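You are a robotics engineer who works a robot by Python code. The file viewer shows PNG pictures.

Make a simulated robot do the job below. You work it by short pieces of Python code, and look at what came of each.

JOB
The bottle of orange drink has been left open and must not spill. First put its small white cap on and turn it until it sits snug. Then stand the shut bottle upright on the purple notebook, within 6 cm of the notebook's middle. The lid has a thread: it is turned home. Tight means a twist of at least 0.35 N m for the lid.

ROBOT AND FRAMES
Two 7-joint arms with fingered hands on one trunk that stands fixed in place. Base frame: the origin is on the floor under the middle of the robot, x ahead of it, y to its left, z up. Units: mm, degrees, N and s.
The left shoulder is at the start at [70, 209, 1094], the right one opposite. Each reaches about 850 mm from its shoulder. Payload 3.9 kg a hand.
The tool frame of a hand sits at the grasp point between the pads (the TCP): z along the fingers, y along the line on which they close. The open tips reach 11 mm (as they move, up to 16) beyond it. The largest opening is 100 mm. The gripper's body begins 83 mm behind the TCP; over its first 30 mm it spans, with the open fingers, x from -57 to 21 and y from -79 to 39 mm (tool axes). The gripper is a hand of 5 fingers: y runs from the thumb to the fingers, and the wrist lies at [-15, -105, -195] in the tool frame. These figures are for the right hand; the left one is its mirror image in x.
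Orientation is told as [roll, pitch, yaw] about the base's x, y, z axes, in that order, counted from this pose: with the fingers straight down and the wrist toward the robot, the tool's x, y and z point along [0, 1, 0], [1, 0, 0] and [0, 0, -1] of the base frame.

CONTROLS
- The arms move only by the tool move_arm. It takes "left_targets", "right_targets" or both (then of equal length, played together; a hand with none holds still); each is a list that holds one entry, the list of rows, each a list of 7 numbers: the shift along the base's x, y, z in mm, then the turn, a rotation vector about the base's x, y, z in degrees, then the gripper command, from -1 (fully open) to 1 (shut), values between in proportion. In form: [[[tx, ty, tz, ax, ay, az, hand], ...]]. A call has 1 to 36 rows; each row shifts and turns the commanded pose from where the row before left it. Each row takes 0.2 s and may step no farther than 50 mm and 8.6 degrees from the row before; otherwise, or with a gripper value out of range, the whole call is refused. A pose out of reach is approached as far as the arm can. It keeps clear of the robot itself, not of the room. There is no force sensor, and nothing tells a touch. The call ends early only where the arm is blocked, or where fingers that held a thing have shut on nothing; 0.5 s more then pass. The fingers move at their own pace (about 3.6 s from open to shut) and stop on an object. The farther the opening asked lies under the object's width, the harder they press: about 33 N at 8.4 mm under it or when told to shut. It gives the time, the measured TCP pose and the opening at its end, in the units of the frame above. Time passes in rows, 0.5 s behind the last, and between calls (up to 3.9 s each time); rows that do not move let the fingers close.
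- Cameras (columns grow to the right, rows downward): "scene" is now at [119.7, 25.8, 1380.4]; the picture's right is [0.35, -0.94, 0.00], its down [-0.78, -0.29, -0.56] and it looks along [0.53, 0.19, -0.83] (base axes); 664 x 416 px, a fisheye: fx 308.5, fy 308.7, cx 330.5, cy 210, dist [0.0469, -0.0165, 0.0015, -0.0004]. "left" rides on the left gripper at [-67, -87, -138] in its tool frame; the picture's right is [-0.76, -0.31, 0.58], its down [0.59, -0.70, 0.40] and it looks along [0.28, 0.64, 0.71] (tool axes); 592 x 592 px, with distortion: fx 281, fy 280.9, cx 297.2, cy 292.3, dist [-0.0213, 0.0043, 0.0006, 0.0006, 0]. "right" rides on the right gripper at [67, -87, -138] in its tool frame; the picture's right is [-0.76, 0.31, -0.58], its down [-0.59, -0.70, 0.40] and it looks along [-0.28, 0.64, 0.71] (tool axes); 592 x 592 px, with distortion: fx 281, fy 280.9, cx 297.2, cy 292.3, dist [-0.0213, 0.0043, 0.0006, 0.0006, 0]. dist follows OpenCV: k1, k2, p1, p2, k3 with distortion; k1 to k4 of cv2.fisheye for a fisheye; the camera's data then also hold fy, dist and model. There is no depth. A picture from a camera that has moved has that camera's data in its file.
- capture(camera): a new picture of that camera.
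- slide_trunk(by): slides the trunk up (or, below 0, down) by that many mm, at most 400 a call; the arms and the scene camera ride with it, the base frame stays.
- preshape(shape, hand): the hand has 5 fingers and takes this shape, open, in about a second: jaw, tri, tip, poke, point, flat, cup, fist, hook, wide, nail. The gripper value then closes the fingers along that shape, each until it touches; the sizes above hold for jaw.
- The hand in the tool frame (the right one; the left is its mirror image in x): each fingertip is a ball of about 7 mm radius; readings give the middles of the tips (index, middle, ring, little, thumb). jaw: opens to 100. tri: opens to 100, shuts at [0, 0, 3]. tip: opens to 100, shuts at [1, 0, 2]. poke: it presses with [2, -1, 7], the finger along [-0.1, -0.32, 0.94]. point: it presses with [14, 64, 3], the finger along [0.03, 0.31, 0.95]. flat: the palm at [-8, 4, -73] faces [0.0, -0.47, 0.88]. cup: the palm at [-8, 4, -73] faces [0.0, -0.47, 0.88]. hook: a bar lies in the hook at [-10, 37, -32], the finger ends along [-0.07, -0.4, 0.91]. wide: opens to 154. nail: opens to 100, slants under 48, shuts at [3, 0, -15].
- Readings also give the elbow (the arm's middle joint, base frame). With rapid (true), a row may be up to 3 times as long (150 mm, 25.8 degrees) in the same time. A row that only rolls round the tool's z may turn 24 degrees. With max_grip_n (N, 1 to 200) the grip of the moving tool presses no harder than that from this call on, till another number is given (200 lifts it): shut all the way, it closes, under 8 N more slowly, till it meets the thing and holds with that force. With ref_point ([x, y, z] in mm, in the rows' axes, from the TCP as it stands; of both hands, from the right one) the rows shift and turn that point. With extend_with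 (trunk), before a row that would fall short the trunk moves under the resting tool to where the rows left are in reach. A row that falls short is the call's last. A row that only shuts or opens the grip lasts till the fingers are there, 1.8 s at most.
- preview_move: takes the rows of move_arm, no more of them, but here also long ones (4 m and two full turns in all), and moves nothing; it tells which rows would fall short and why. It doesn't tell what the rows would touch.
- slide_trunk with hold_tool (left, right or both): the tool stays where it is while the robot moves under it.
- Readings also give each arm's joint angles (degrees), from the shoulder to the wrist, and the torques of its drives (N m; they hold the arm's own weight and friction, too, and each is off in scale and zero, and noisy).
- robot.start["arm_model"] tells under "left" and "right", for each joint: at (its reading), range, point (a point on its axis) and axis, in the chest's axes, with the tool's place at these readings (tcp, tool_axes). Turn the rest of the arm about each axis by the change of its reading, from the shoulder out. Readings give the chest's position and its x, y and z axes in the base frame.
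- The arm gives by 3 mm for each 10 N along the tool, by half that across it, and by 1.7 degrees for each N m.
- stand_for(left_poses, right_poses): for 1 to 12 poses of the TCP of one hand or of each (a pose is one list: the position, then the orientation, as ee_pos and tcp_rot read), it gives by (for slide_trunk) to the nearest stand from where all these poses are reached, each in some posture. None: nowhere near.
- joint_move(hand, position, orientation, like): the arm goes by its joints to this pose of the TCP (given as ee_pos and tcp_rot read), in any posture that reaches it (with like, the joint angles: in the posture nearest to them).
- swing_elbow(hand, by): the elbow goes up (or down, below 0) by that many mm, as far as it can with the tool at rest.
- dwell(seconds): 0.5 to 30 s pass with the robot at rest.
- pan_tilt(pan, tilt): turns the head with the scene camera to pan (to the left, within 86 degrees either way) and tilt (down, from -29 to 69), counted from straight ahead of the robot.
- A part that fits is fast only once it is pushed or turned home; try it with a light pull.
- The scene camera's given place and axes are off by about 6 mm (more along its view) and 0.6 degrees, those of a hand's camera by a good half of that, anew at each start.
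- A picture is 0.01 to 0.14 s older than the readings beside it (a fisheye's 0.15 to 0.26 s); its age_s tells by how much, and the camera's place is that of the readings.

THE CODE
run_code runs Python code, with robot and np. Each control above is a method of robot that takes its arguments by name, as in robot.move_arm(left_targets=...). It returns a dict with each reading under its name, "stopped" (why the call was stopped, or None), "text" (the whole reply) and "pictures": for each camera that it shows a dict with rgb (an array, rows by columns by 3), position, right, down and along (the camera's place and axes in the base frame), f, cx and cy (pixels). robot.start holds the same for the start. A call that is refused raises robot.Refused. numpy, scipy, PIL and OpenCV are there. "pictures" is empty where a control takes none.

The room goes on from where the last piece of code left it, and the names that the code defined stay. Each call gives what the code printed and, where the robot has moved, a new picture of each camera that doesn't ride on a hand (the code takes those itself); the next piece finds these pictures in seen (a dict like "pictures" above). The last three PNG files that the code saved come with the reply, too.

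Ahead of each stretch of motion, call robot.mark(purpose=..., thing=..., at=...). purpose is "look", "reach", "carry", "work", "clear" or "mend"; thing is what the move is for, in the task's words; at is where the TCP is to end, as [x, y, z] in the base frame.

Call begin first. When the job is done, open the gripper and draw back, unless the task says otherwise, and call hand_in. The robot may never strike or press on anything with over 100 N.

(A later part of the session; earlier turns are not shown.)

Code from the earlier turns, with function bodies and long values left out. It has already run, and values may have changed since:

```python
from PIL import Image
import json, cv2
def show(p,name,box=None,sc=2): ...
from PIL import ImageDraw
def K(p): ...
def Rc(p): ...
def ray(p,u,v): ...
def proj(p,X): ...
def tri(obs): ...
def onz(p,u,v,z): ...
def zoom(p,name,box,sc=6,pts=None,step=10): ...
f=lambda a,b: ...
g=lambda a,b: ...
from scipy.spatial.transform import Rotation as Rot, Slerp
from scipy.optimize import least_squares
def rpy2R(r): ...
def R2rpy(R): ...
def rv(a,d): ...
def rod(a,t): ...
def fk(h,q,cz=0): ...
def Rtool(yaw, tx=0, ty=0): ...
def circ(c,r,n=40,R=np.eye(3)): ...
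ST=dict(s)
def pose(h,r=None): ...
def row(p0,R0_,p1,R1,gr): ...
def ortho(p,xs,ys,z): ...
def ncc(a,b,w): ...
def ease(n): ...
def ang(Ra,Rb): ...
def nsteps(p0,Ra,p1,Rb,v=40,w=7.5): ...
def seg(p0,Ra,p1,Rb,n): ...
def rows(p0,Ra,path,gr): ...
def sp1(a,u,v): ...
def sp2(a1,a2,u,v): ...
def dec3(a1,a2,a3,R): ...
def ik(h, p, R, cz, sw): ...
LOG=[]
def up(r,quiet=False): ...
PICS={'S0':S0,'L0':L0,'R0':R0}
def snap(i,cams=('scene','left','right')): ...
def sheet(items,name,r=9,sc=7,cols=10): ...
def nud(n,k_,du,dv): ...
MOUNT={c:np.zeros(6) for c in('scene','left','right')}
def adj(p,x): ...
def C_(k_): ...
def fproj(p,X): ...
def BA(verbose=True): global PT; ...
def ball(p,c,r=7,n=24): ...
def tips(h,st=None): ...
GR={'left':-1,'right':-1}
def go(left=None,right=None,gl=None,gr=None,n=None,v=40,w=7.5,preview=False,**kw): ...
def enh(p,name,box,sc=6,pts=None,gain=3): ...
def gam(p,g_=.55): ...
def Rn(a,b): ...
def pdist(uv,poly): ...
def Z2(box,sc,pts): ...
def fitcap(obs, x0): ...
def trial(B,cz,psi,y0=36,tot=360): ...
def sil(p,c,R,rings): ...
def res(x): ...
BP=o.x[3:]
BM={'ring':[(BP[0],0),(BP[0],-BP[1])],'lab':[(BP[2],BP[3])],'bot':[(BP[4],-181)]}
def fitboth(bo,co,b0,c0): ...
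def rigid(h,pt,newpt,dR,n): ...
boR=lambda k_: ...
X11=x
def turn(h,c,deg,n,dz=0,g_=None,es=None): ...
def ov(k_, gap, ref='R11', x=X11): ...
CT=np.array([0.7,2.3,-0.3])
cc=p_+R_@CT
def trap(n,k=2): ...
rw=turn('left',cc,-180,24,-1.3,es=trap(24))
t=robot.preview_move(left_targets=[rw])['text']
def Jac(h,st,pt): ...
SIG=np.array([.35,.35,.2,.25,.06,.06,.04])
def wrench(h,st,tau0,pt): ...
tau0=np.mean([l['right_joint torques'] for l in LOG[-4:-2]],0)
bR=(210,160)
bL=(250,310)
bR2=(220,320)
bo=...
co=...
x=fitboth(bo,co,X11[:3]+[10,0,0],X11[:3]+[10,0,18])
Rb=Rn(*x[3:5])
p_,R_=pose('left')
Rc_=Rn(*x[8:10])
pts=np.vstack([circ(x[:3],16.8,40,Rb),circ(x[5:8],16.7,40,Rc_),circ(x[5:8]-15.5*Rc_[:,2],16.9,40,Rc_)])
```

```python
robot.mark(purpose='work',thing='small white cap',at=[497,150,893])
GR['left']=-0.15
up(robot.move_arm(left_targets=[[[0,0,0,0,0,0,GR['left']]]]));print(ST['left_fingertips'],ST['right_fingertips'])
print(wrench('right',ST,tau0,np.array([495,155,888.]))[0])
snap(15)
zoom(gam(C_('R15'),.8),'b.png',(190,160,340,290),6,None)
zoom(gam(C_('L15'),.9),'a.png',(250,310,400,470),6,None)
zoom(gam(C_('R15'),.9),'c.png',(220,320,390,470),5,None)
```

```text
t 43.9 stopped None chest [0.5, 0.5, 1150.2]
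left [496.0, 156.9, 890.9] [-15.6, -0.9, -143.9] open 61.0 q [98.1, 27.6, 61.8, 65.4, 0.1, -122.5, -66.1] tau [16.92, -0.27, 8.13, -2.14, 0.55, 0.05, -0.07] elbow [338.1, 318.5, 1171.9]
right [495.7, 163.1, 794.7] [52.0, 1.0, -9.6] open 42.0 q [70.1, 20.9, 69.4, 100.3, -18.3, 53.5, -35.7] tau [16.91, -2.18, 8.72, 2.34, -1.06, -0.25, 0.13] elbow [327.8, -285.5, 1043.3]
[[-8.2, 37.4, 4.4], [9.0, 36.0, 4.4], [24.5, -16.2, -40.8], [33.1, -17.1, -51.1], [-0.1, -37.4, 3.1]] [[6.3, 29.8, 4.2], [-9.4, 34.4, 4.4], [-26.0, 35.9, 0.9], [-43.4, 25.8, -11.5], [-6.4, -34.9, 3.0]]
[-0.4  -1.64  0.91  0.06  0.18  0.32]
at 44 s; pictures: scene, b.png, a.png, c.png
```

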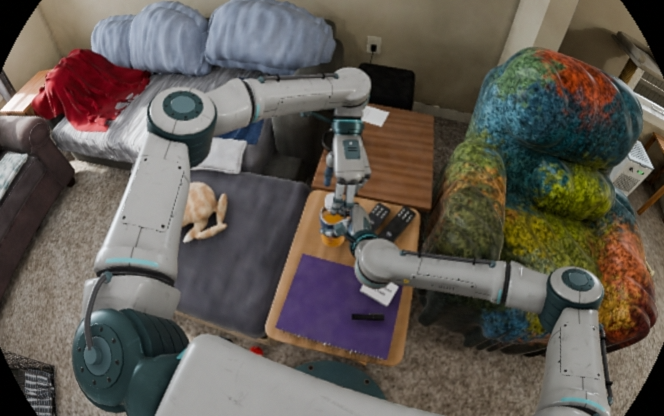

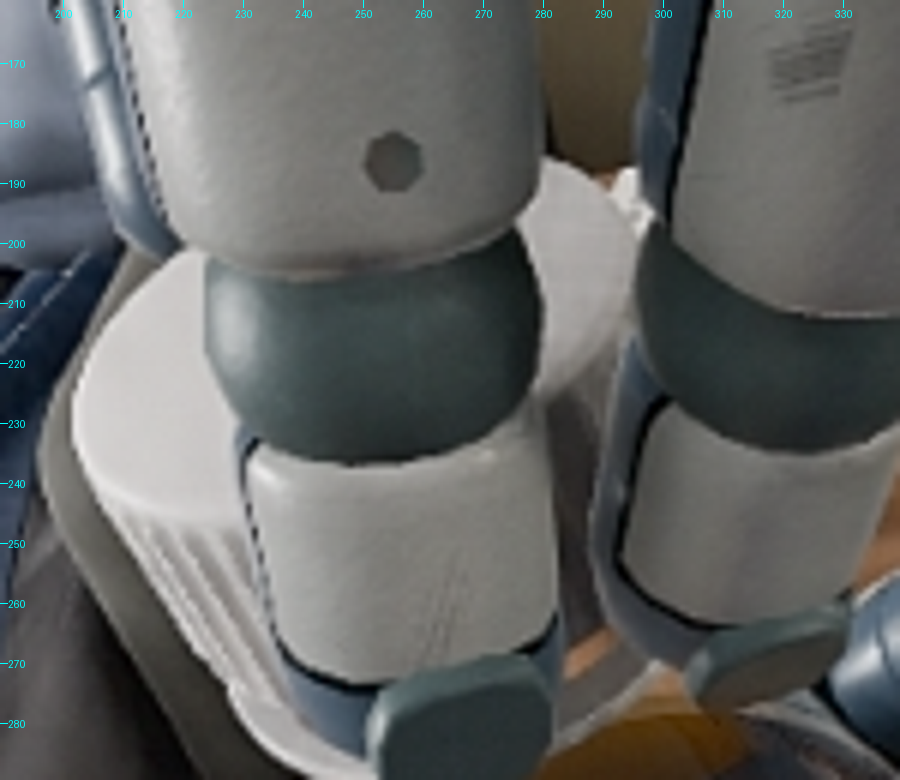

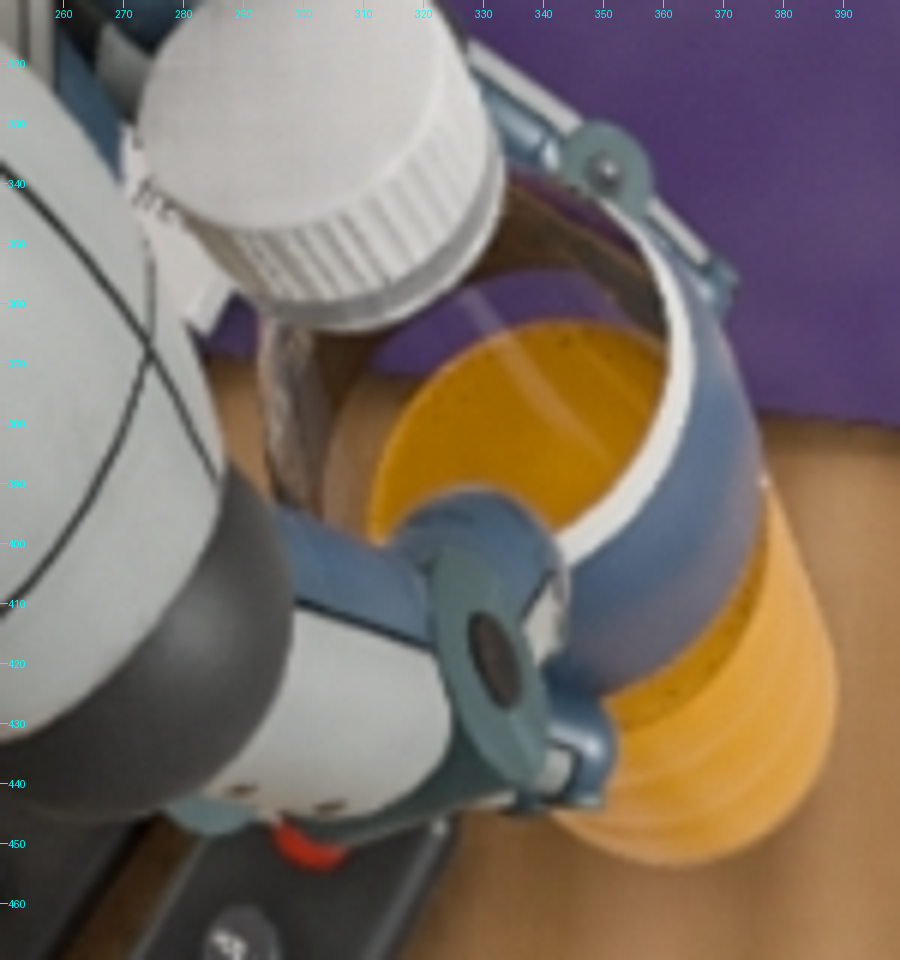

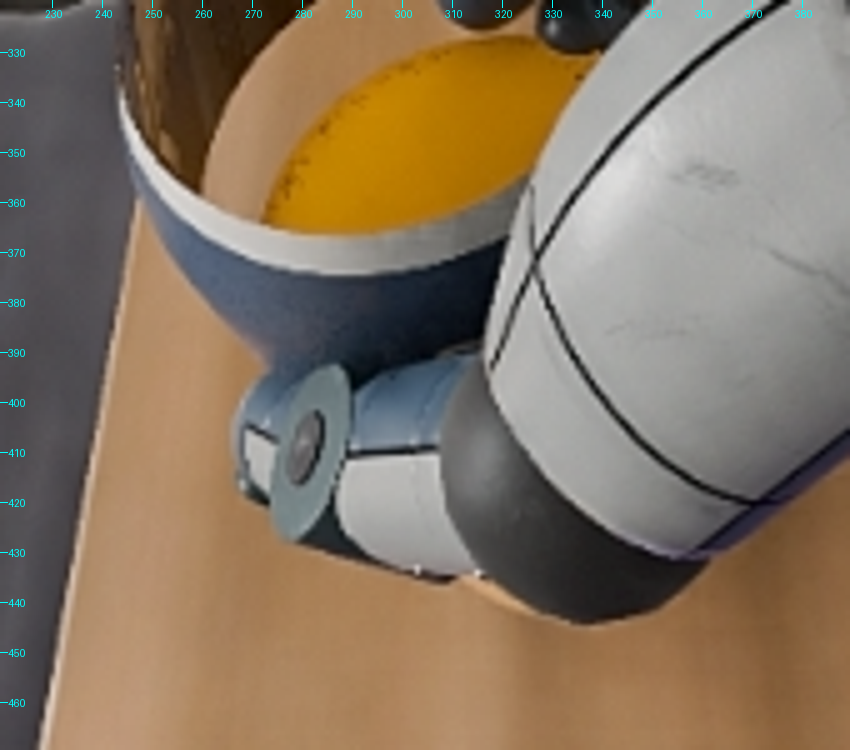

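```python
def fitone(obs,b0,gap0=4.5):
    pk=sorted({k_ for k_,_,_ in obs})
    def res(x):
        P={k_:adj(C_(k_),x[6+6*i:12+6*i]) for i,k_ in enumerate(pk)};gp=x[5];rc=16.9;hc=15.6
        M=dict(BM,top=[(rc-.3,gp+hc)],sil=[(rc-.7,gp+hc),(rc,gp+hc-.7),(rc,gp)])
        r=[pdist(uv,sil(P[k_],x[:3],Rn(*x[3:5]),M[w]))/.5 for k_,w,uv in obs]
        return np.r_[np.concatenate(r),(x[6:].reshape(-1,6)/[1,1,1.5,.12,.12,.12]).ravel(),(x[:6]-x0[:6])/50]
    x0=np.r_[b0,0,0,gap0,np.zeros(6*len(pk))]
    o=least_squares(res,x0,loss='soft_l1');x=o.x
    print('ring',x[:3],'tilt',x[3:5],'gap',x[5].round(2),'rms',(np.sqrt((o.fun**2).mean())*.5).round(2),'cams',x[6:]);return x
bR=(190,160);bL=(250,310);bR2=(220,320)
ob=[('R15','sil',Z2(bR,6,[(190,252),(135,295),(90,360),(72,420),(90,475),(150,575),(205,658),(555,158),(600,185),(632,230)])),('R15','top',Z2(bR,6,[(130,508),(180,524),(235,527),(550,388),(600,335)])),
('R15','ring',Z2(bR,6,[(230,700),(265,745),(305,773),(570,748),(630,698)])),
('R15','lab',Z2(bR2,5,[(130,145),(175,215),(260,265),(350,275),(440,262),(510,238)])),('R15','bot',Z2(bR2,5,[(462,583),(490,603),(520,615)])),
('L15','top',Z2(bL,6,[(200,18),(160,70),(138,135),(200,222),(270,230),(350,195),(410,130),(432,50)])),
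('L15','sil',Z2(bL,6,[(490,180),(465,235),(410,280),(340,302)])),
('L15','ring',Z2(bL,6,[(504,175),(492,235),(450,290),(390,322),(340,332),(285,320)])),
('L15','lab',Z2(bL,6,[(675,285),(693,360),(680,440),(635,515),(575,562)])),
('L15','bot',Z2(bL,6,[(836,680),(825,760),(770,835),(680,866),(610,852)]))]
x=fitone(ob,X11[:3]);X15=x
Rb=Rn(*x[3:5]);print('bottom',x[:3]-182.5*Rb[:,2]);print((tips('right')-x[:3])@Rb)
p_,R_=pose('left');print('cap in left tool',R_.T@(x[:3]+20*Rb[:,2]-p_))
xs=np.arange(640,470,-1.);ys=np.arange(255,135,-1.)
hp=lambda a:cv2.GaussianBlur(a.astype(np.float32).mean(2),(0,0),2)-cv2.GaussianBlur(a.astype(np.float32).mean(2),(0,0),10)
for A_,B_ in(('L0','R0'),('L0','S2')):
    zs=np.arange(640,680,1.);sc=[np.corrcoef(hp(ortho(C_(A_),xs,ys,z)).ravel(),hp(ortho(C_(B_),xs,ys,z)).ravel())[0,1] for z in zs];print(A_,B_,zs[np.argmax(sc)],max(sc))
xs=np.arange(720,190,-1.);ys=np.arange(320,-130,-1.)
im=Image.fromarray(ortho(C_('S2'),xs,ys,667));d=ImageDraw.Draw(im)
for X_,Y_ in((515,180),): d.ellipse([320-Y_-31,720-X_-31,320-Y_+31,720-X_+31],outline=(0,255,0))
im.resize((675,795)).save('a.png')
```

```text
ring [485.4  150.65 874.26] tilt [ 1.48 -5.59] gap 3.73 rms 0.67 cams [-0.41  0.69 -1.42  0.04  0.04 -0.11 -0.19  0.97 -1.09  0.09  0.05 -0.09]
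bottom [503.17 155.36 692.69]
[[  33.14   12.5   -81.67]
 [  34.65    2.07  -94.19]
 [  32.73  -11.22 -104.66]
 [  18.76  -29.85 -108.74]
 [ -32.75   14.54  -83.46]]
cap in left tool [-2.67 14.18 -2.41]
L0 R0 655.0 0.09045365343062083
L0 S2 655.0 0.4273029678009986
at 44 s; pictures: a.png
```

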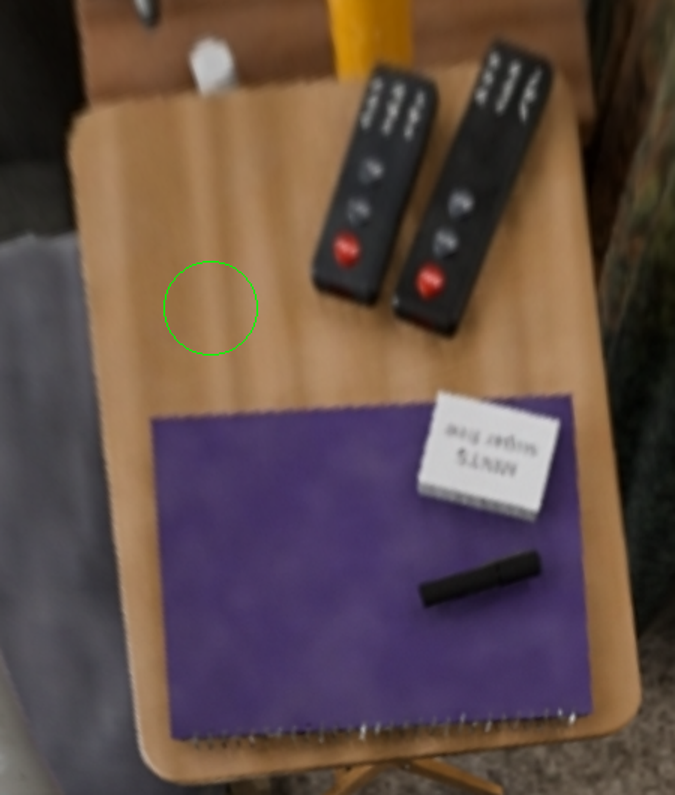

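```python
x=X15;Rb=Rn(*x[3:5]);bot=x[:3]-182.5*Rb[:,2]
robot.mark(purpose='work',thing='small white cap and bottle of orange drink',at=[512,176,860])
n=24;pl,Rl=pose('left');RLn=Rtool(25,0,0);tl=np.array([512,176,888.])
Lp=[]
for e,e2 in zip(trap(n),np.r_[ease(12),np.ones(12)]):
    r0=np.array(ST['left_tcp_rot']);Lp.append((pl+(tl-pl)*e2,rpy2R(r0+(np.array([0,0,25])-r0)*e)))
a=dict(left_targets=[rows(pl,Rl,Lp,GR['left'])],right_targets=[rigid('right',bot,[512,176,667],Rb.T,12)+[[0,0,0,0,0,0,1]]*12])
t=robot.preview_move(**a)['text'];print(t[:150])
if t.startswith('every'):
    up(robot.move_arm(**a));print(ST['right_fingertips'])
    snap(16)
    zoom(gam(C_('R16'),.8),'b.png',(180,160,330,310),6,None)
    zoom(gam(C_('L16'),.9),'a.png',(270,300,440,460),6,None)
    zoom(gam(C_('R16'),.9),'c.png',(220,320,390,470),5,None)
```

```text
every row is in reach
left fingertips at the last pose, as now bent (base frame): [[548.0, 184.0, 885.0], [540.0, 199.0, 885.0], [486.0, 190.0, 930.0]
t 49.1 stopped None chest [0.1, 0.9, 1150.5]
left [511.4, 175.2, 888.3] [0.1, -0.1, 25.0] open 58.6 q [127.1, 41.9, 38.1, 123.2, -99.7, -74.8, 133.4] tau [11.78, -2.73, 7.97, -2.85, -0.54, -0.42, -0.08] elbow [267.1, 386.2, 1267.8]
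right [515.1, 186.1, 769.6] [49.7, 6.3, -9.8] open 42.8 q [70.2, 14.0, 69.2, 89.5, -6.6, 46.7, -36.8] tau [17.59, -2.31, 9.13, 1.99, -0.91, -0.45, 0.2] elbow [334.4, -253.2, 1043.0]
[[5.9, 30.2, 3.7], [-10.8, 33.6, 3.5], [-26.7, 33.4, 0.8], [-41.9, 26.1, -10.5], [-0.1, -35.8, 3.8]]
at 49 s; pictures: scene, b.png, a.png, c.png
```

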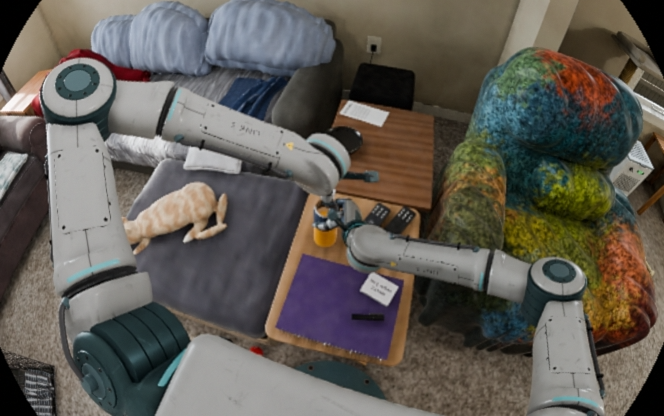

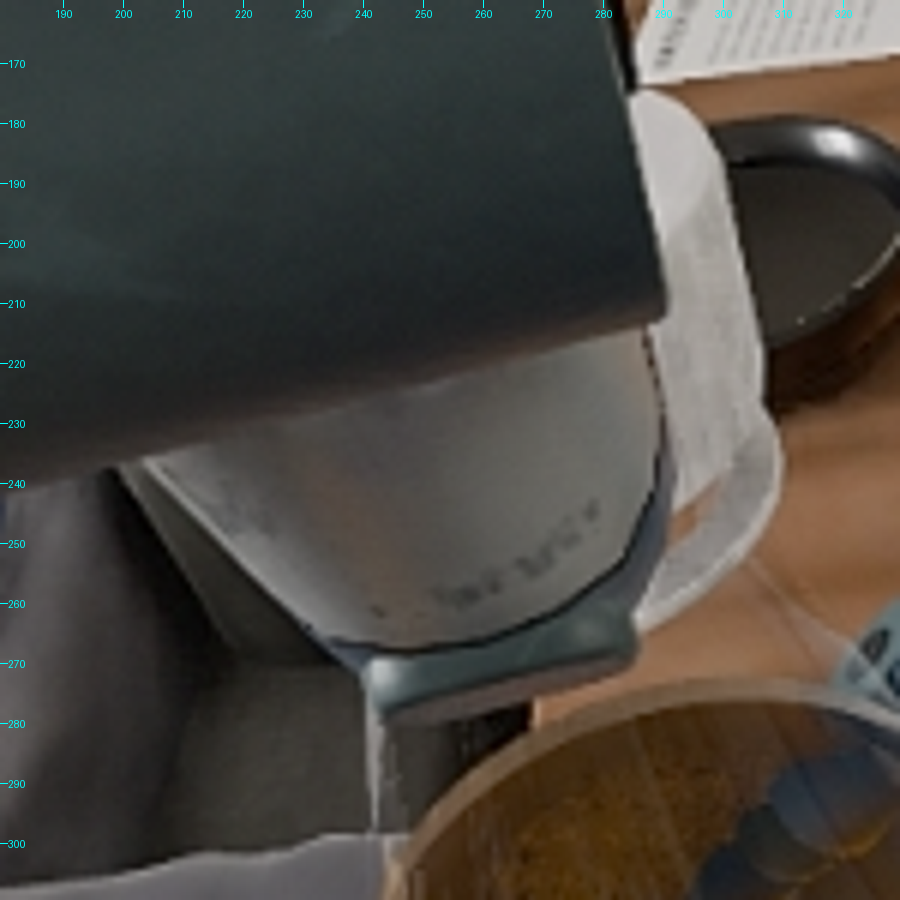

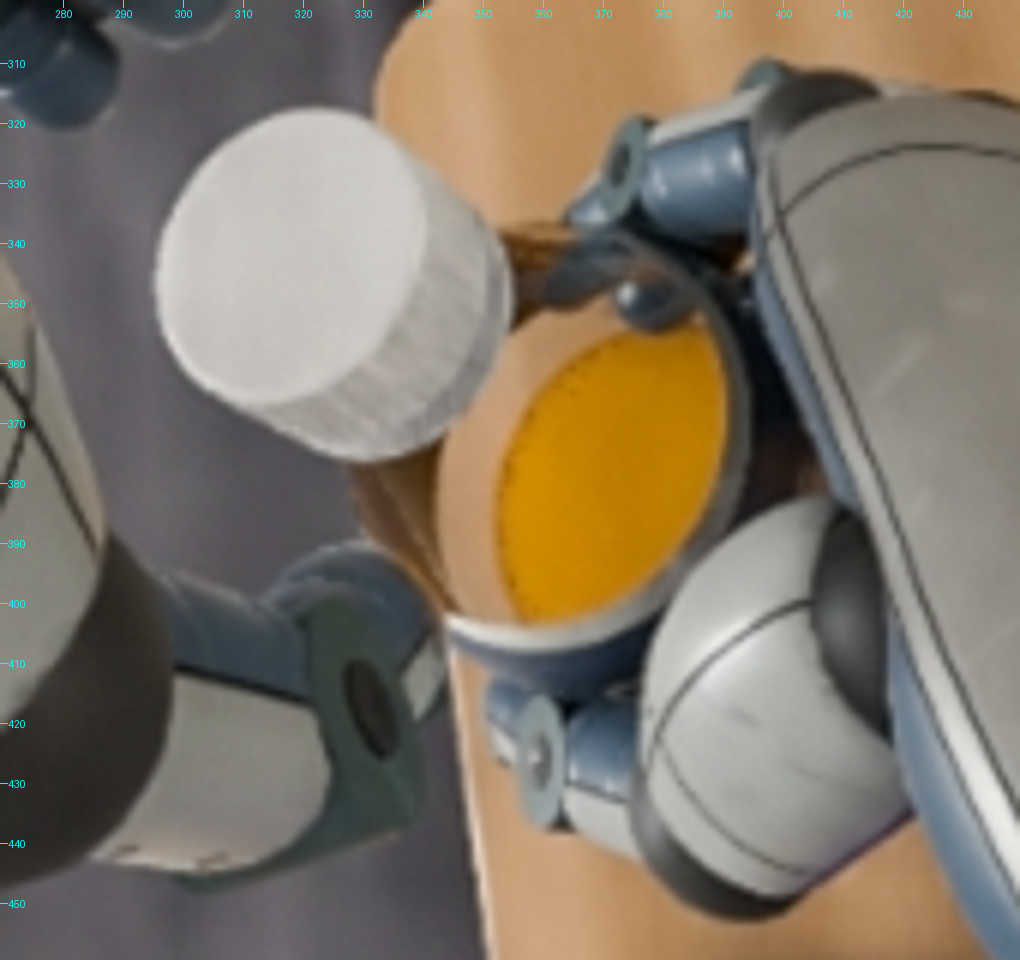

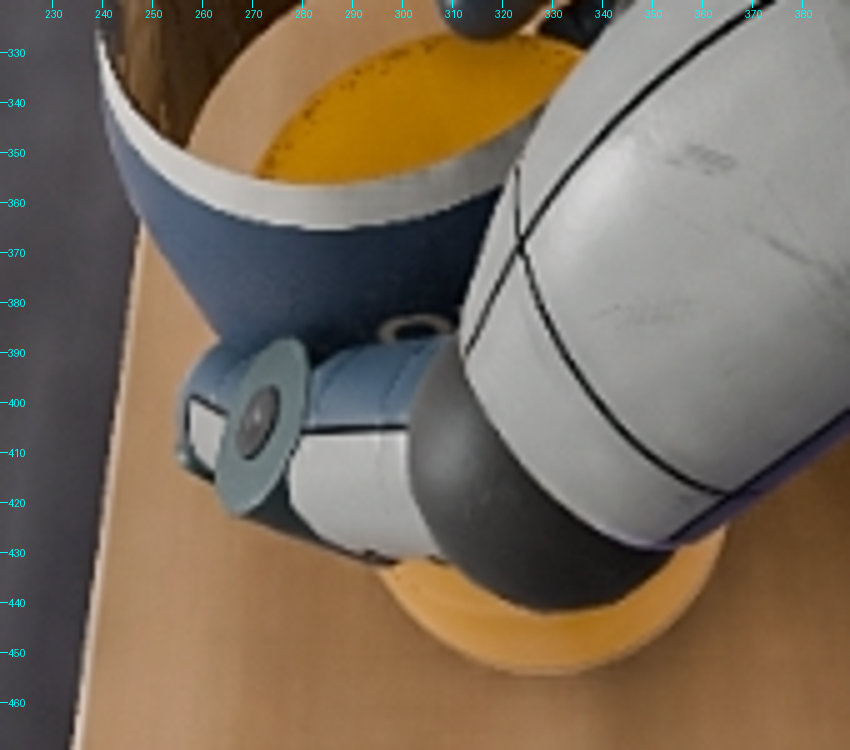

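```python
snap(17)
for c_,bx in(('R',(230,170,370,460)),('L',(290,310,400,410))):
    a_=PICS[c_+'16']['rgb'][bx[1]:bx[3],bx[0]:bx[2]].astype(float).mean(2);b_=PICS[c_+'17']['rgb'][bx[1]:bx[3],bx[0]:bx[2]].astype(float).mean(2);print(np.abs(a_-b_).mean(),(np.abs(a_-b_)>30).mean())
bR=(180,160);bL=(270,300);bR2=(220,320)
ob=[('R16','sil',Z2(bR,6,[(645,89),(685,105),(718,150),(735,230),(755,320),(766,370)])),
('R16','ring',Z2(bR,6,[(778,440),(780,485),(755,540),(705,592),(650,630)])),
('R16','lab',Z2(bR2,5,[(115,110),(175,185),(260,222),(330,229),(420,216),(500,187)])),('R16','bot',Z2(bR2,5,[(385,580),(430,635),(490,666),(550,675),(630,655),(695,605),(724,540)])),
('L16','top',Z2(bL,6,[(155,290),(172,215),(225,145),(290,110),(350,110),(405,150),(427,230),(405,310),(350,375),(280,404),(215,395),(172,355)])),
('L16','sil',Z2(bL,6,[(490,290),(475,360),(430,420),(370,450)])),
('L16','ring',Z2(bL,6,[(508,260),(513,310),(492,385),(445,438),(380,463)])),
('L16','lab',Z2(bL,6,[(470,638),(540,650),(620,630),(752,420),(735,510),(725,310)]))]
x=fitone(ob,[520,176,850]);X16=x
Rb=Rn(*x[3:5]);print('bottom',x[:3]-182.5*Rb[:,2]);print((tips('right')-x[:3])@Rb)
def bpts(x):
    Rb=Rn(*x[3:5]);return np.vstack([circ(x[:3]+h*Rb[:,2],r,40,Rb) for h,r in ((0,16.8),(x[5]+15.6,16.6),(BP[3],BP[2]),(-181,BP[4]))])
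zoom(gam(C_('R17'),.9),'b.png',(180,160,390,470),3,bpts(x),step=20)
zoom(gam(C_('L17'),.9),'a.png',(270,300,440,460),4,bpts(x))
```

```text
0.8532676518883415 0.0
1.7984545454545455 0.0
ring [518.76 175.38 852.58] tilt [1.35 4.93] gap 4.0 rms 0.55 cams [ 0.9  -0.73  0.59 -0.05  0.15  0.01 -0.96  0.37 -1.75  0.13 -0.07  0.01]
bottom [503.08 179.68 670.8 ]
[[  34.42   10.15  -81.81]
 [  35.62   -1.28  -94.39]
 [  33.09  -13.46 -104.66]
 [  22.65  -30.41 -108.63]
 [ -31.35   17.65  -85.02]]
at 49 s; pictures: b.png, a.png
```

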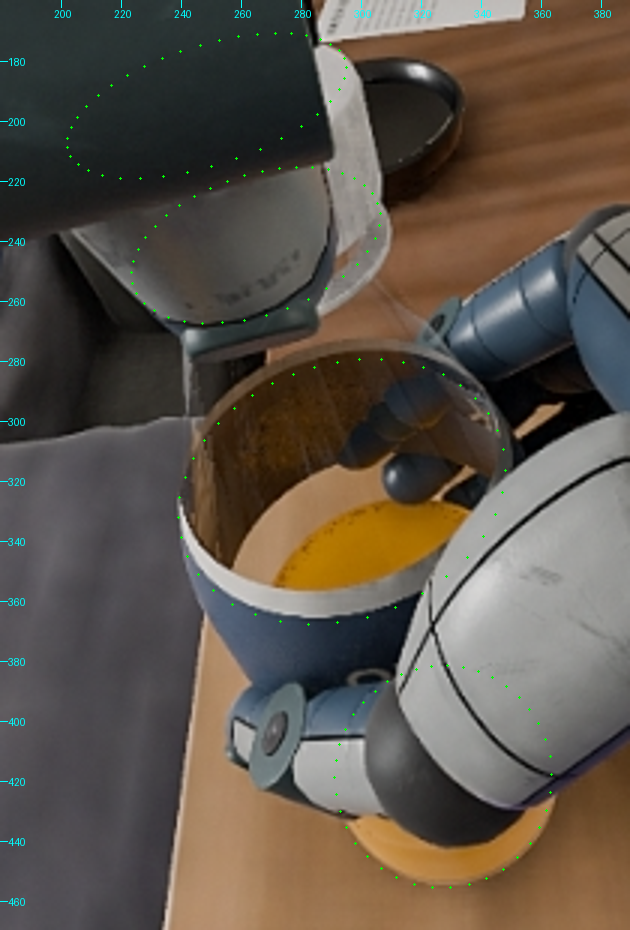

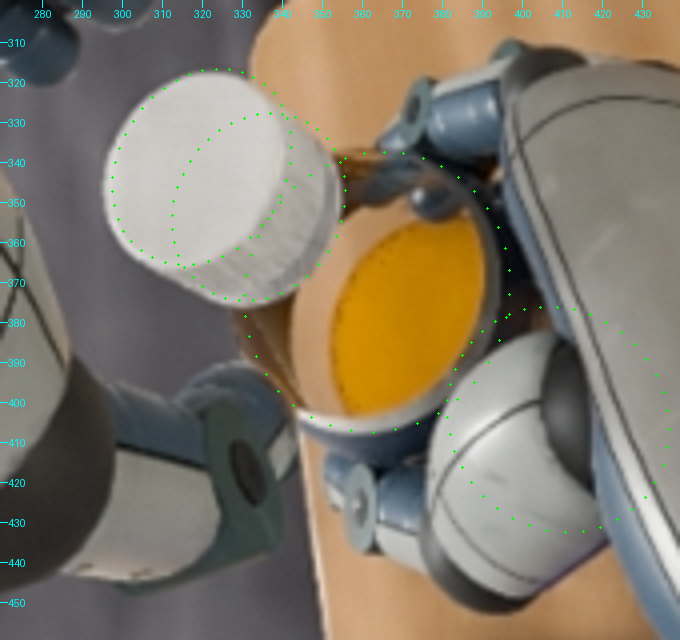

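```python
x=X16;Rb=Rn(*x[3:5]);bot=x[:3]-182.5*Rb[:,2];n=7
pl,Rl=pose('left')
a=dict(left_targets=[rows(pl,Rl,seg(pl,Rl,[510,177,856.5],RLn,n),-0.05)],right_targets=[rigid('right',bot,[510,177,656.5],Rb.T,n)]);GR['left']=-0.05
t=robot.preview_move(**a)['text'];print(t[:150])
tau1=np.array(ST['right_joint torques'])
if t.startswith('every'):
    up(robot.move_arm(**a));print(ST['right_fingertips']);print(wrench('right',ST,tau1,np.array([510,177,657.]))[0])
    snap(18)
    zoom(gam(C_('R18'),.8),'b.png',(180,160,330,310),6,None)
    zoom(gam(C_('L18'),.9),'a.png',(270,300,440,460),6,None)
    zoom(gam(C_('R18'),.9),'c.png',(220,320,390,470),5,None)
```

```text
every row is in reach
left fingertips at the last pose, as now bent (base frame): [[546.0, 186.0, 853.0], [539.0, 201.0, 853.0], [485.0, 193.0, 899.0]
t 50.8 stopped None chest [-0.4, 1.0, 1150.6]
left [509.2, 177.2, 857.5] [0.3, -0.1, 25.0] open 52.4 q [123.0, 40.4, 36.5, 122.1, -105.1, -72.9, 136.6] tau [11.94, -2.36, 7.69, -2.17, -0.7, -0.4, -0.02] elbow [274.1, 383.8, 1257.7]
right [514.2, 186.1, 757.9] [49.4, 1.3, -9.9] open 42.8 q [67.9, 13.1, 68.3, 88.3, -15.3, 49.8, -35.2] tau [15.68, -1.85, 6.77, 1.65, -0.45, -0.21, 0.05] elbow [332.4, -247.2, 1031.9]
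[[5.9, 30.2, 3.7], [-10.9, 31.5, 3.4], [-26.7, 33.4, 0.8], [-41.9, 26.1, -10.5], [-0.1, -35.8, 3.8]]
[1.18 0.17 4.38 0.09 0.28 0.25]
at 51 s; pictures: scene, b.png, a.png, c.png
```

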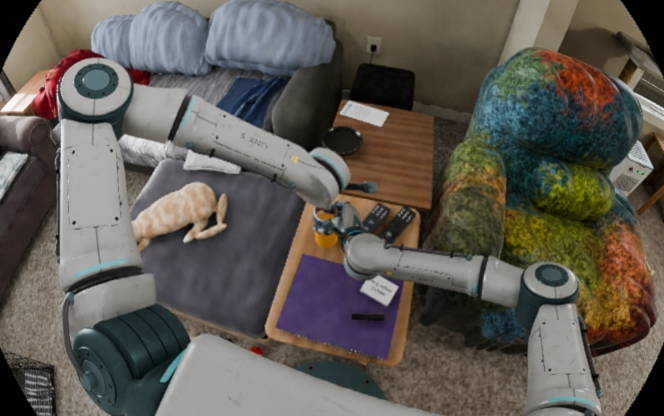

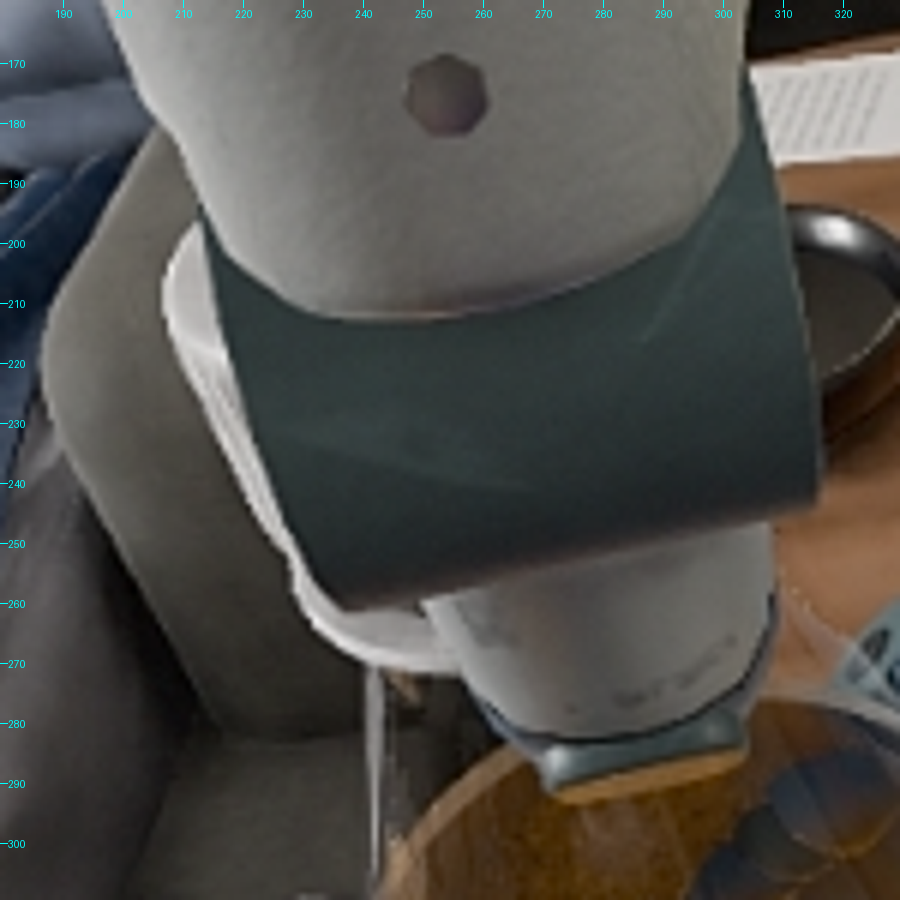

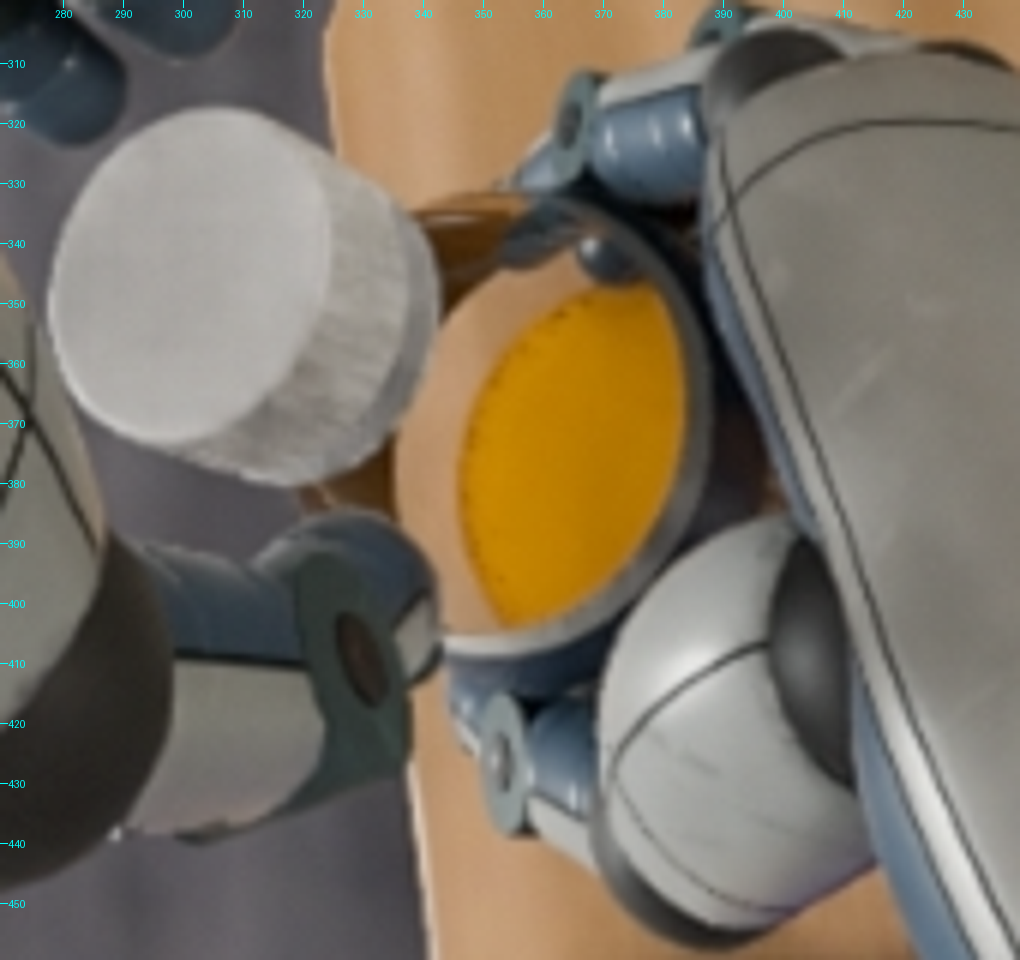

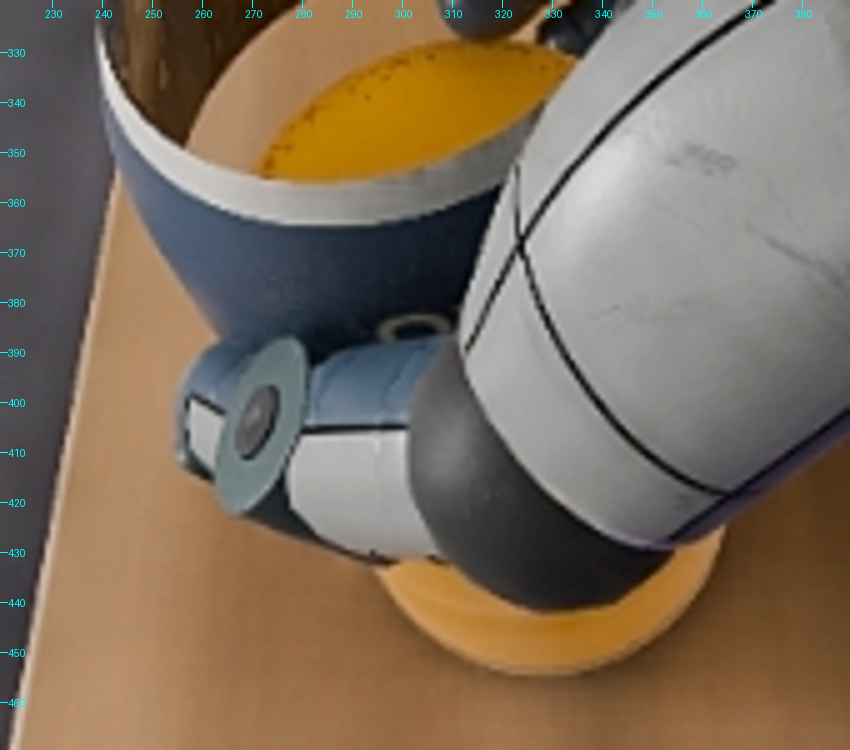

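```python
ob=[('R18','sil',Z2(bR,6,[(190,232),(168,268),(162,305),(180,370),(220,450),(258,520)])),
('R18','ring',Z2(bR,6,[(293,585),(312,625),(360,658),(440,673)])),
('R18','lab',Z2(bR2,5,[(115,108),(175,182),(260,219),(330,226),(420,214),(500,185)])),('R18','bot',Z2(bR2,5,[(383,580),(429,636),(490,667),(550,675),(630,655),(694,605),(722,540)])),
('L18','top',Z2(bL,6,[(50,310),(65,228),(110,155),(170,114),(225,106),(290,140),(327,215),(322,300),(285,378),(220,430),(160,442),(95,415),(60,365)])),
('L18','sil',Z2(bL,6,[(398,240),(407,300),(388,375),(340,443),(290,473)])),
('L18','ring',Z2(bL,6,[(425,238),(441,305),(425,380),(380,448),(320,482)])),
('L18','lab',Z2(bL,6,[(450,653),(530,655),(600,618),(690,505),(712,400),(692,295)]))]
x=fitone(ob,[510,177,840]);X18=x
Rb=Rn(*x[3:5]);print('bottom',x[:3]-182.5*Rb[:,2]);ct=x[:3]+(x[5]+15.6)*Rb[:,2]
p_,R_=pose('left');print('cap in left tool',R_.T@(ct-p_));print(ST['left_fingertips'])
# mean camera-in-tool transforms, free of the reading noise
TC={}
for h,c_ in(('left','L'),('right','R')):
    ks=[k_ for k_ in PICS if k_[0]==c_];ps=[];rs=[]
    for k_ in ks:
        a_,b_=pose(h,PICS[k_]['st']);q=adj(PICS[k_],MOUNT[h]);ps.append(b_.T@(q['position']-a_));rs.append(b_.T@Rc(q))
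    TC[h]=(np.median(ps,0),Rot.from_matrix(rs).mean().as_matrix());print(TC[h][0],np.std(ps,0))
def intool(h,q,X): return TC[h][0]+TC[h][1]@(Rc(q).T@(X-q['position']))
print('via camera',intool('left',adj(C_('L18'),x[6:12]),ct),'first grip',intool('left',adj(C_('L11'),X11[12:18]),X11[5:8]-6*Rn(*X11[8:10])[:,2]))
print(robot.preview_move(left_targets=[turn('left',ct,-360,24,es=np.arange(1,25)/24)])['text'][:300])
```

```text
ring [511.83 177.9  839.05] tilt [-0.21  0.69] gap 4.19 rms 0.53 cams [ 0.45 -1.44  0.25  0.01  0.13 -0.02 -0.69  0.75 -1.19  0.03 -0.08  0.04]
bottom [509.64 177.25 656.57]
cap in left tool [-0.5   2.93 -1.34]
[[-7.9, 33.1, 4.6], [9.4, 33.2, 4.1], [24.0, -17.0, -39.8], [33.7, -16.1, -48.9], [0.6, -34.3, 3.0]]
[ -63.2   -81.49 -132.84] [0.84 0.8  0.77]
[  66.74  -85.13 -138.47] [1.09 0.85 0.8 ]
via camera [ 0.66  2.18 -2.19] first grip [4.51 2.58 5.78]
left hand would fall short: row 22, 23, 24 (row 22: joint 6, 7 at its end (1 is at the shoulder); short by 2.0 mm and 8.0 degrees; another posture of the arm reaches the last pose; with extend_with the robot looks for a place from which the rows are in reach)
left fingertips at the last pose, as now
at 51 s; pictures: scene
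```

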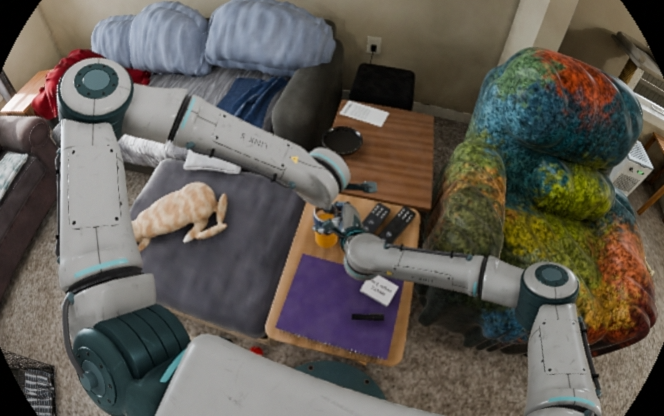

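```python
d=R_@[0.7,1.9,0.3];GR['left']=1
up(robot.move_arm(left_targets=[[[*d,0,0,0,-0.05],[0,0,0,0,0,0,1]]],max_grip_n=16));print(ST['left_fingertips'])
tau2=np.mean([l['right_joint torques'] for l in LOG[-2:]],0);tauS=np.array(LOG[-2]['right_joint torques'])
snap(19)
def state(i):
    print('tipsL',[ST['left_fingertips'][j] for j in(0,1,4)],'tipsR',[ST['right_fingertips'][j] for j in(0,1,2,4)]);print('wrench',wrench('right',ST,tauS,np.array([511,178,757.]))[0])
    snap(i)
def pair(i,j,name):
    im=Image.new('RGB',(1240,1240))
    for n_,k_ in enumerate((i,j)):
        zoom(gam(PICS['L%d'%k_],.9),'/tmp/t.png',(255,280,379,404),5);im.paste(Image.open('/tmp/t.png'),(620*n_,0))
        zoom(gam(PICS['R%d'%k_],.85),'/tmp/t.png',(170,185,376,392),3,step=20);im.paste(Image.open('/tmp/t.png'),(620*n_,620))
    im.save(name)
CT=np.array([-0.3,0.5,0])
if 22<ST['left_opening']<36:
    p_,R_=pose('left')
    up(robot.move_arm(left_targets=[turn('left',p_+R_@CT,-90,12,-1.1,es=trap(12,1))]))
    state(20);pair(19,20,'a.png')
```

```text
t 52.9 stopped None chest [-0.5, 0.3, 1149.3]
left [511.6, 178.7, 857.7] [0.3, -0.2, 25.0] open 23.0 q [123.0, 40.6, 36.5, 121.8, -105.2, -72.7, 136.3] tau [11.47, -2.59, 7.65, -1.43, -0.4, -0.16, -0.07] elbow [277.4, 386.0, 1254.0]
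right [513.9, 185.7, 757.8] [49.4, 1.3, -9.9] open 42.8 q [67.9, 13.1, 68.2, 88.4, -15.4, 49.9, -35.2] tau [15.06, -2.13, 6.7, 1.15, -0.5, 0.0, 0.06] elbow [332.4, -247.2, 1031.9]
[[-7.6, 17.7, 3.4], [8.4, 15.8, 3.8], [23.2, -18.0, -47.0], [31.2, -17.5, -57.4], [0.3, -23.5, 3.4]]
t 55.9 stopped None chest [-1.3, -0.5, 1148.7]
left [511.7, 178.8, 856.7] [0.2, -0.2, -65.2] open 21.9 q [114.1, 60.4, 44.8, 105.2, -45.2, -38.6, -36.6] tau [11.29, -3.06, 8.86, -2.7, -0.1, 0.09, -0.22] elbow [223.4, 448.9, 1197.4]
right [513.4, 186.3, 758.2] [49.1, 1.2, -10.1] open 42.5 q [68.1, 12.8, 68.1, 88.2, -15.2, 50.4, -35.5] tau [14.39, -0.3, 5.73, 0.5, -0.38, 0.34, -0.07] elbow [335.7, -245.6, 1031.0]
tipsL [[-7.6, 17.7, 3.4], [8.4, 15.8, 3.8], [-1.0, -24.6, 3.6]] tipsR [[7.2, 31.1, 4.3], [-10.9, 31.5, 3.4], [-27.3, 31.9, 0.0], [1.7, -36.0, 3.9]]
wrench [-0.18  0.92  3.05 -0.03  0.49  0.38]
at 56 s; pictures: scene, t.png, a.png
```

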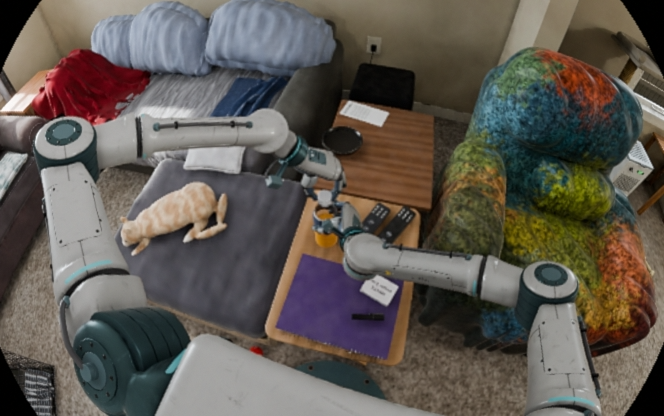

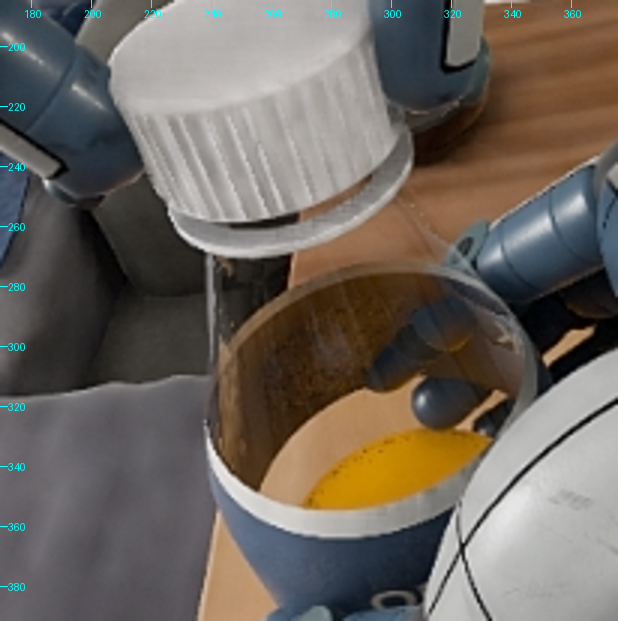

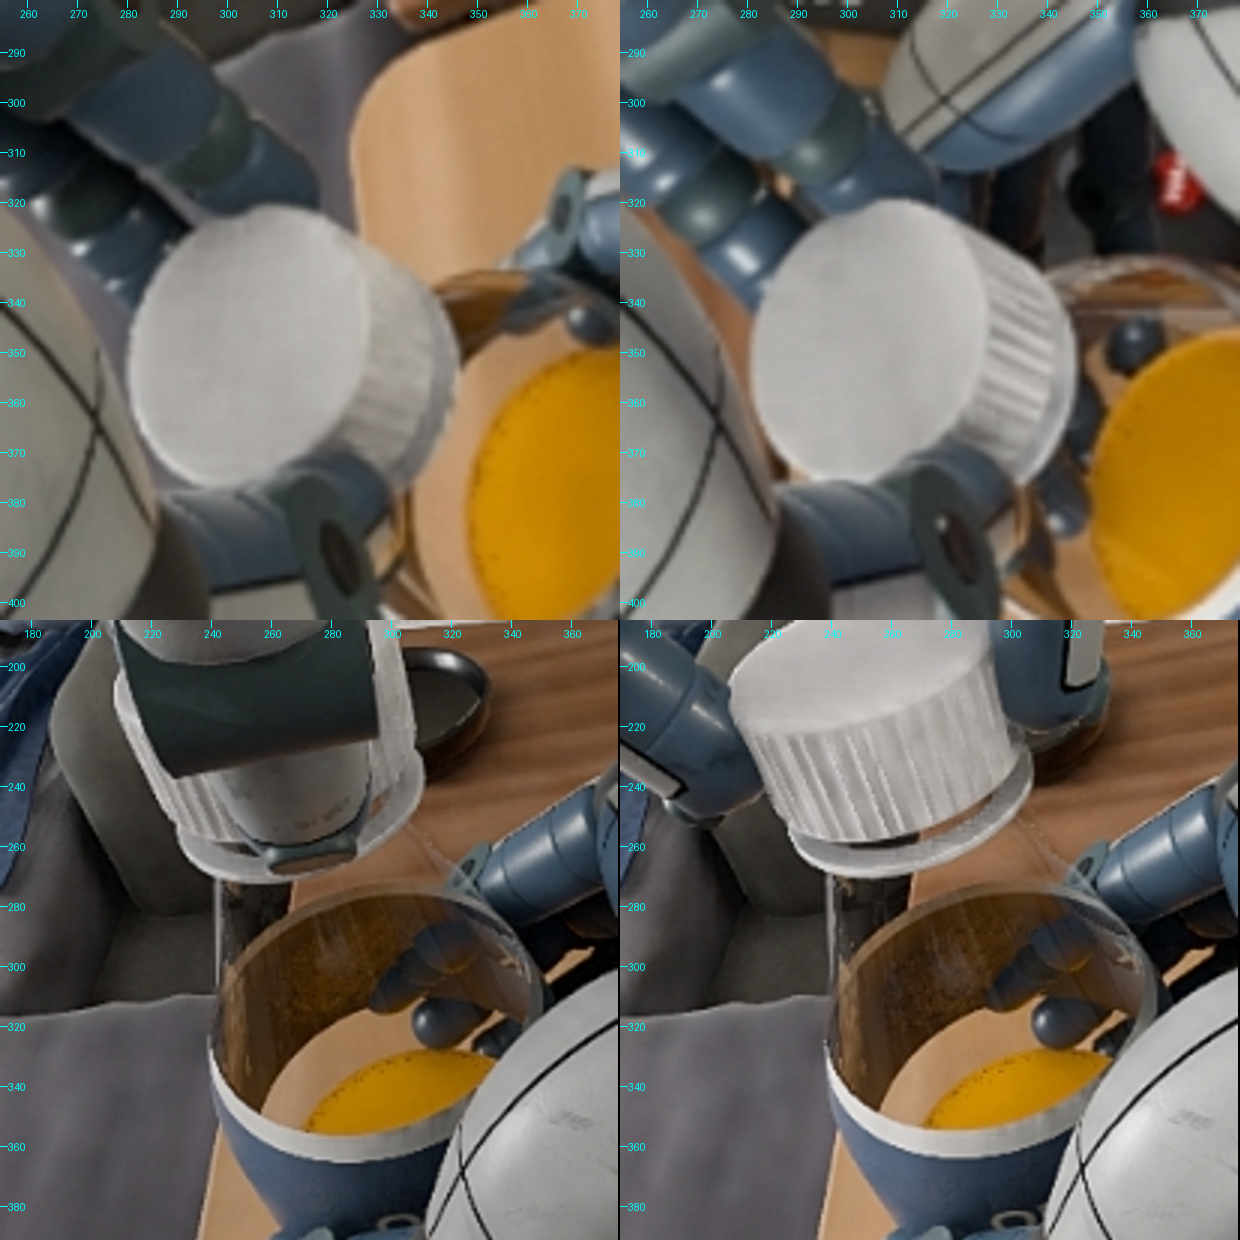

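```python
p_,R_=pose('left')
up(robot.move_arm(left_targets=[turn('left',p_+R_@CT,-60,8,-0.7,es=trap(8,1))]))
state(21);pair(20,21,'a.png')
```

```text
t 57.8 stopped None chest [-0.3, -0.1, 1150.2]
left [512.9, 176.3, 856.0] [0.2, -0.2, -123.9] open 22.5 q [98.2, 44.0, 60.9, 77.6, -13.4, -89.8, -79.9] tau [13.71, -0.17, 7.42, -1.81, -0.06, -0.88, -0.36] elbow [293.9, 392.0, 1169.7]
right [513.0, 186.4, 757.8] [48.9, 0.9, -10.5] open 42.9 q [67.9, 12.4, 68.0, 88.2, -15.9, 51.7, -35.5] tau [15.64, 1.32, 6.09, 0.34, -0.51, 0.33, -0.14] elbow [332.8, -241.9, 1030.2]
tipsL [[-8.3, 19.1, 3.4], [9.5, 12.5, 3.3], [-5.2, -23.9, 3.4]] tipsR [[7.2, 31.1, 4.3], [-10.4, 31.9, 4.3], [-27.3, 31.9, 0.0], [1.4, -36.6, 4.0]]
wrench [ 0.11  6.12 -0.52 -0.19  0.22 -0.25]
at 58 s; pictures: scene, t.png, a.png
```

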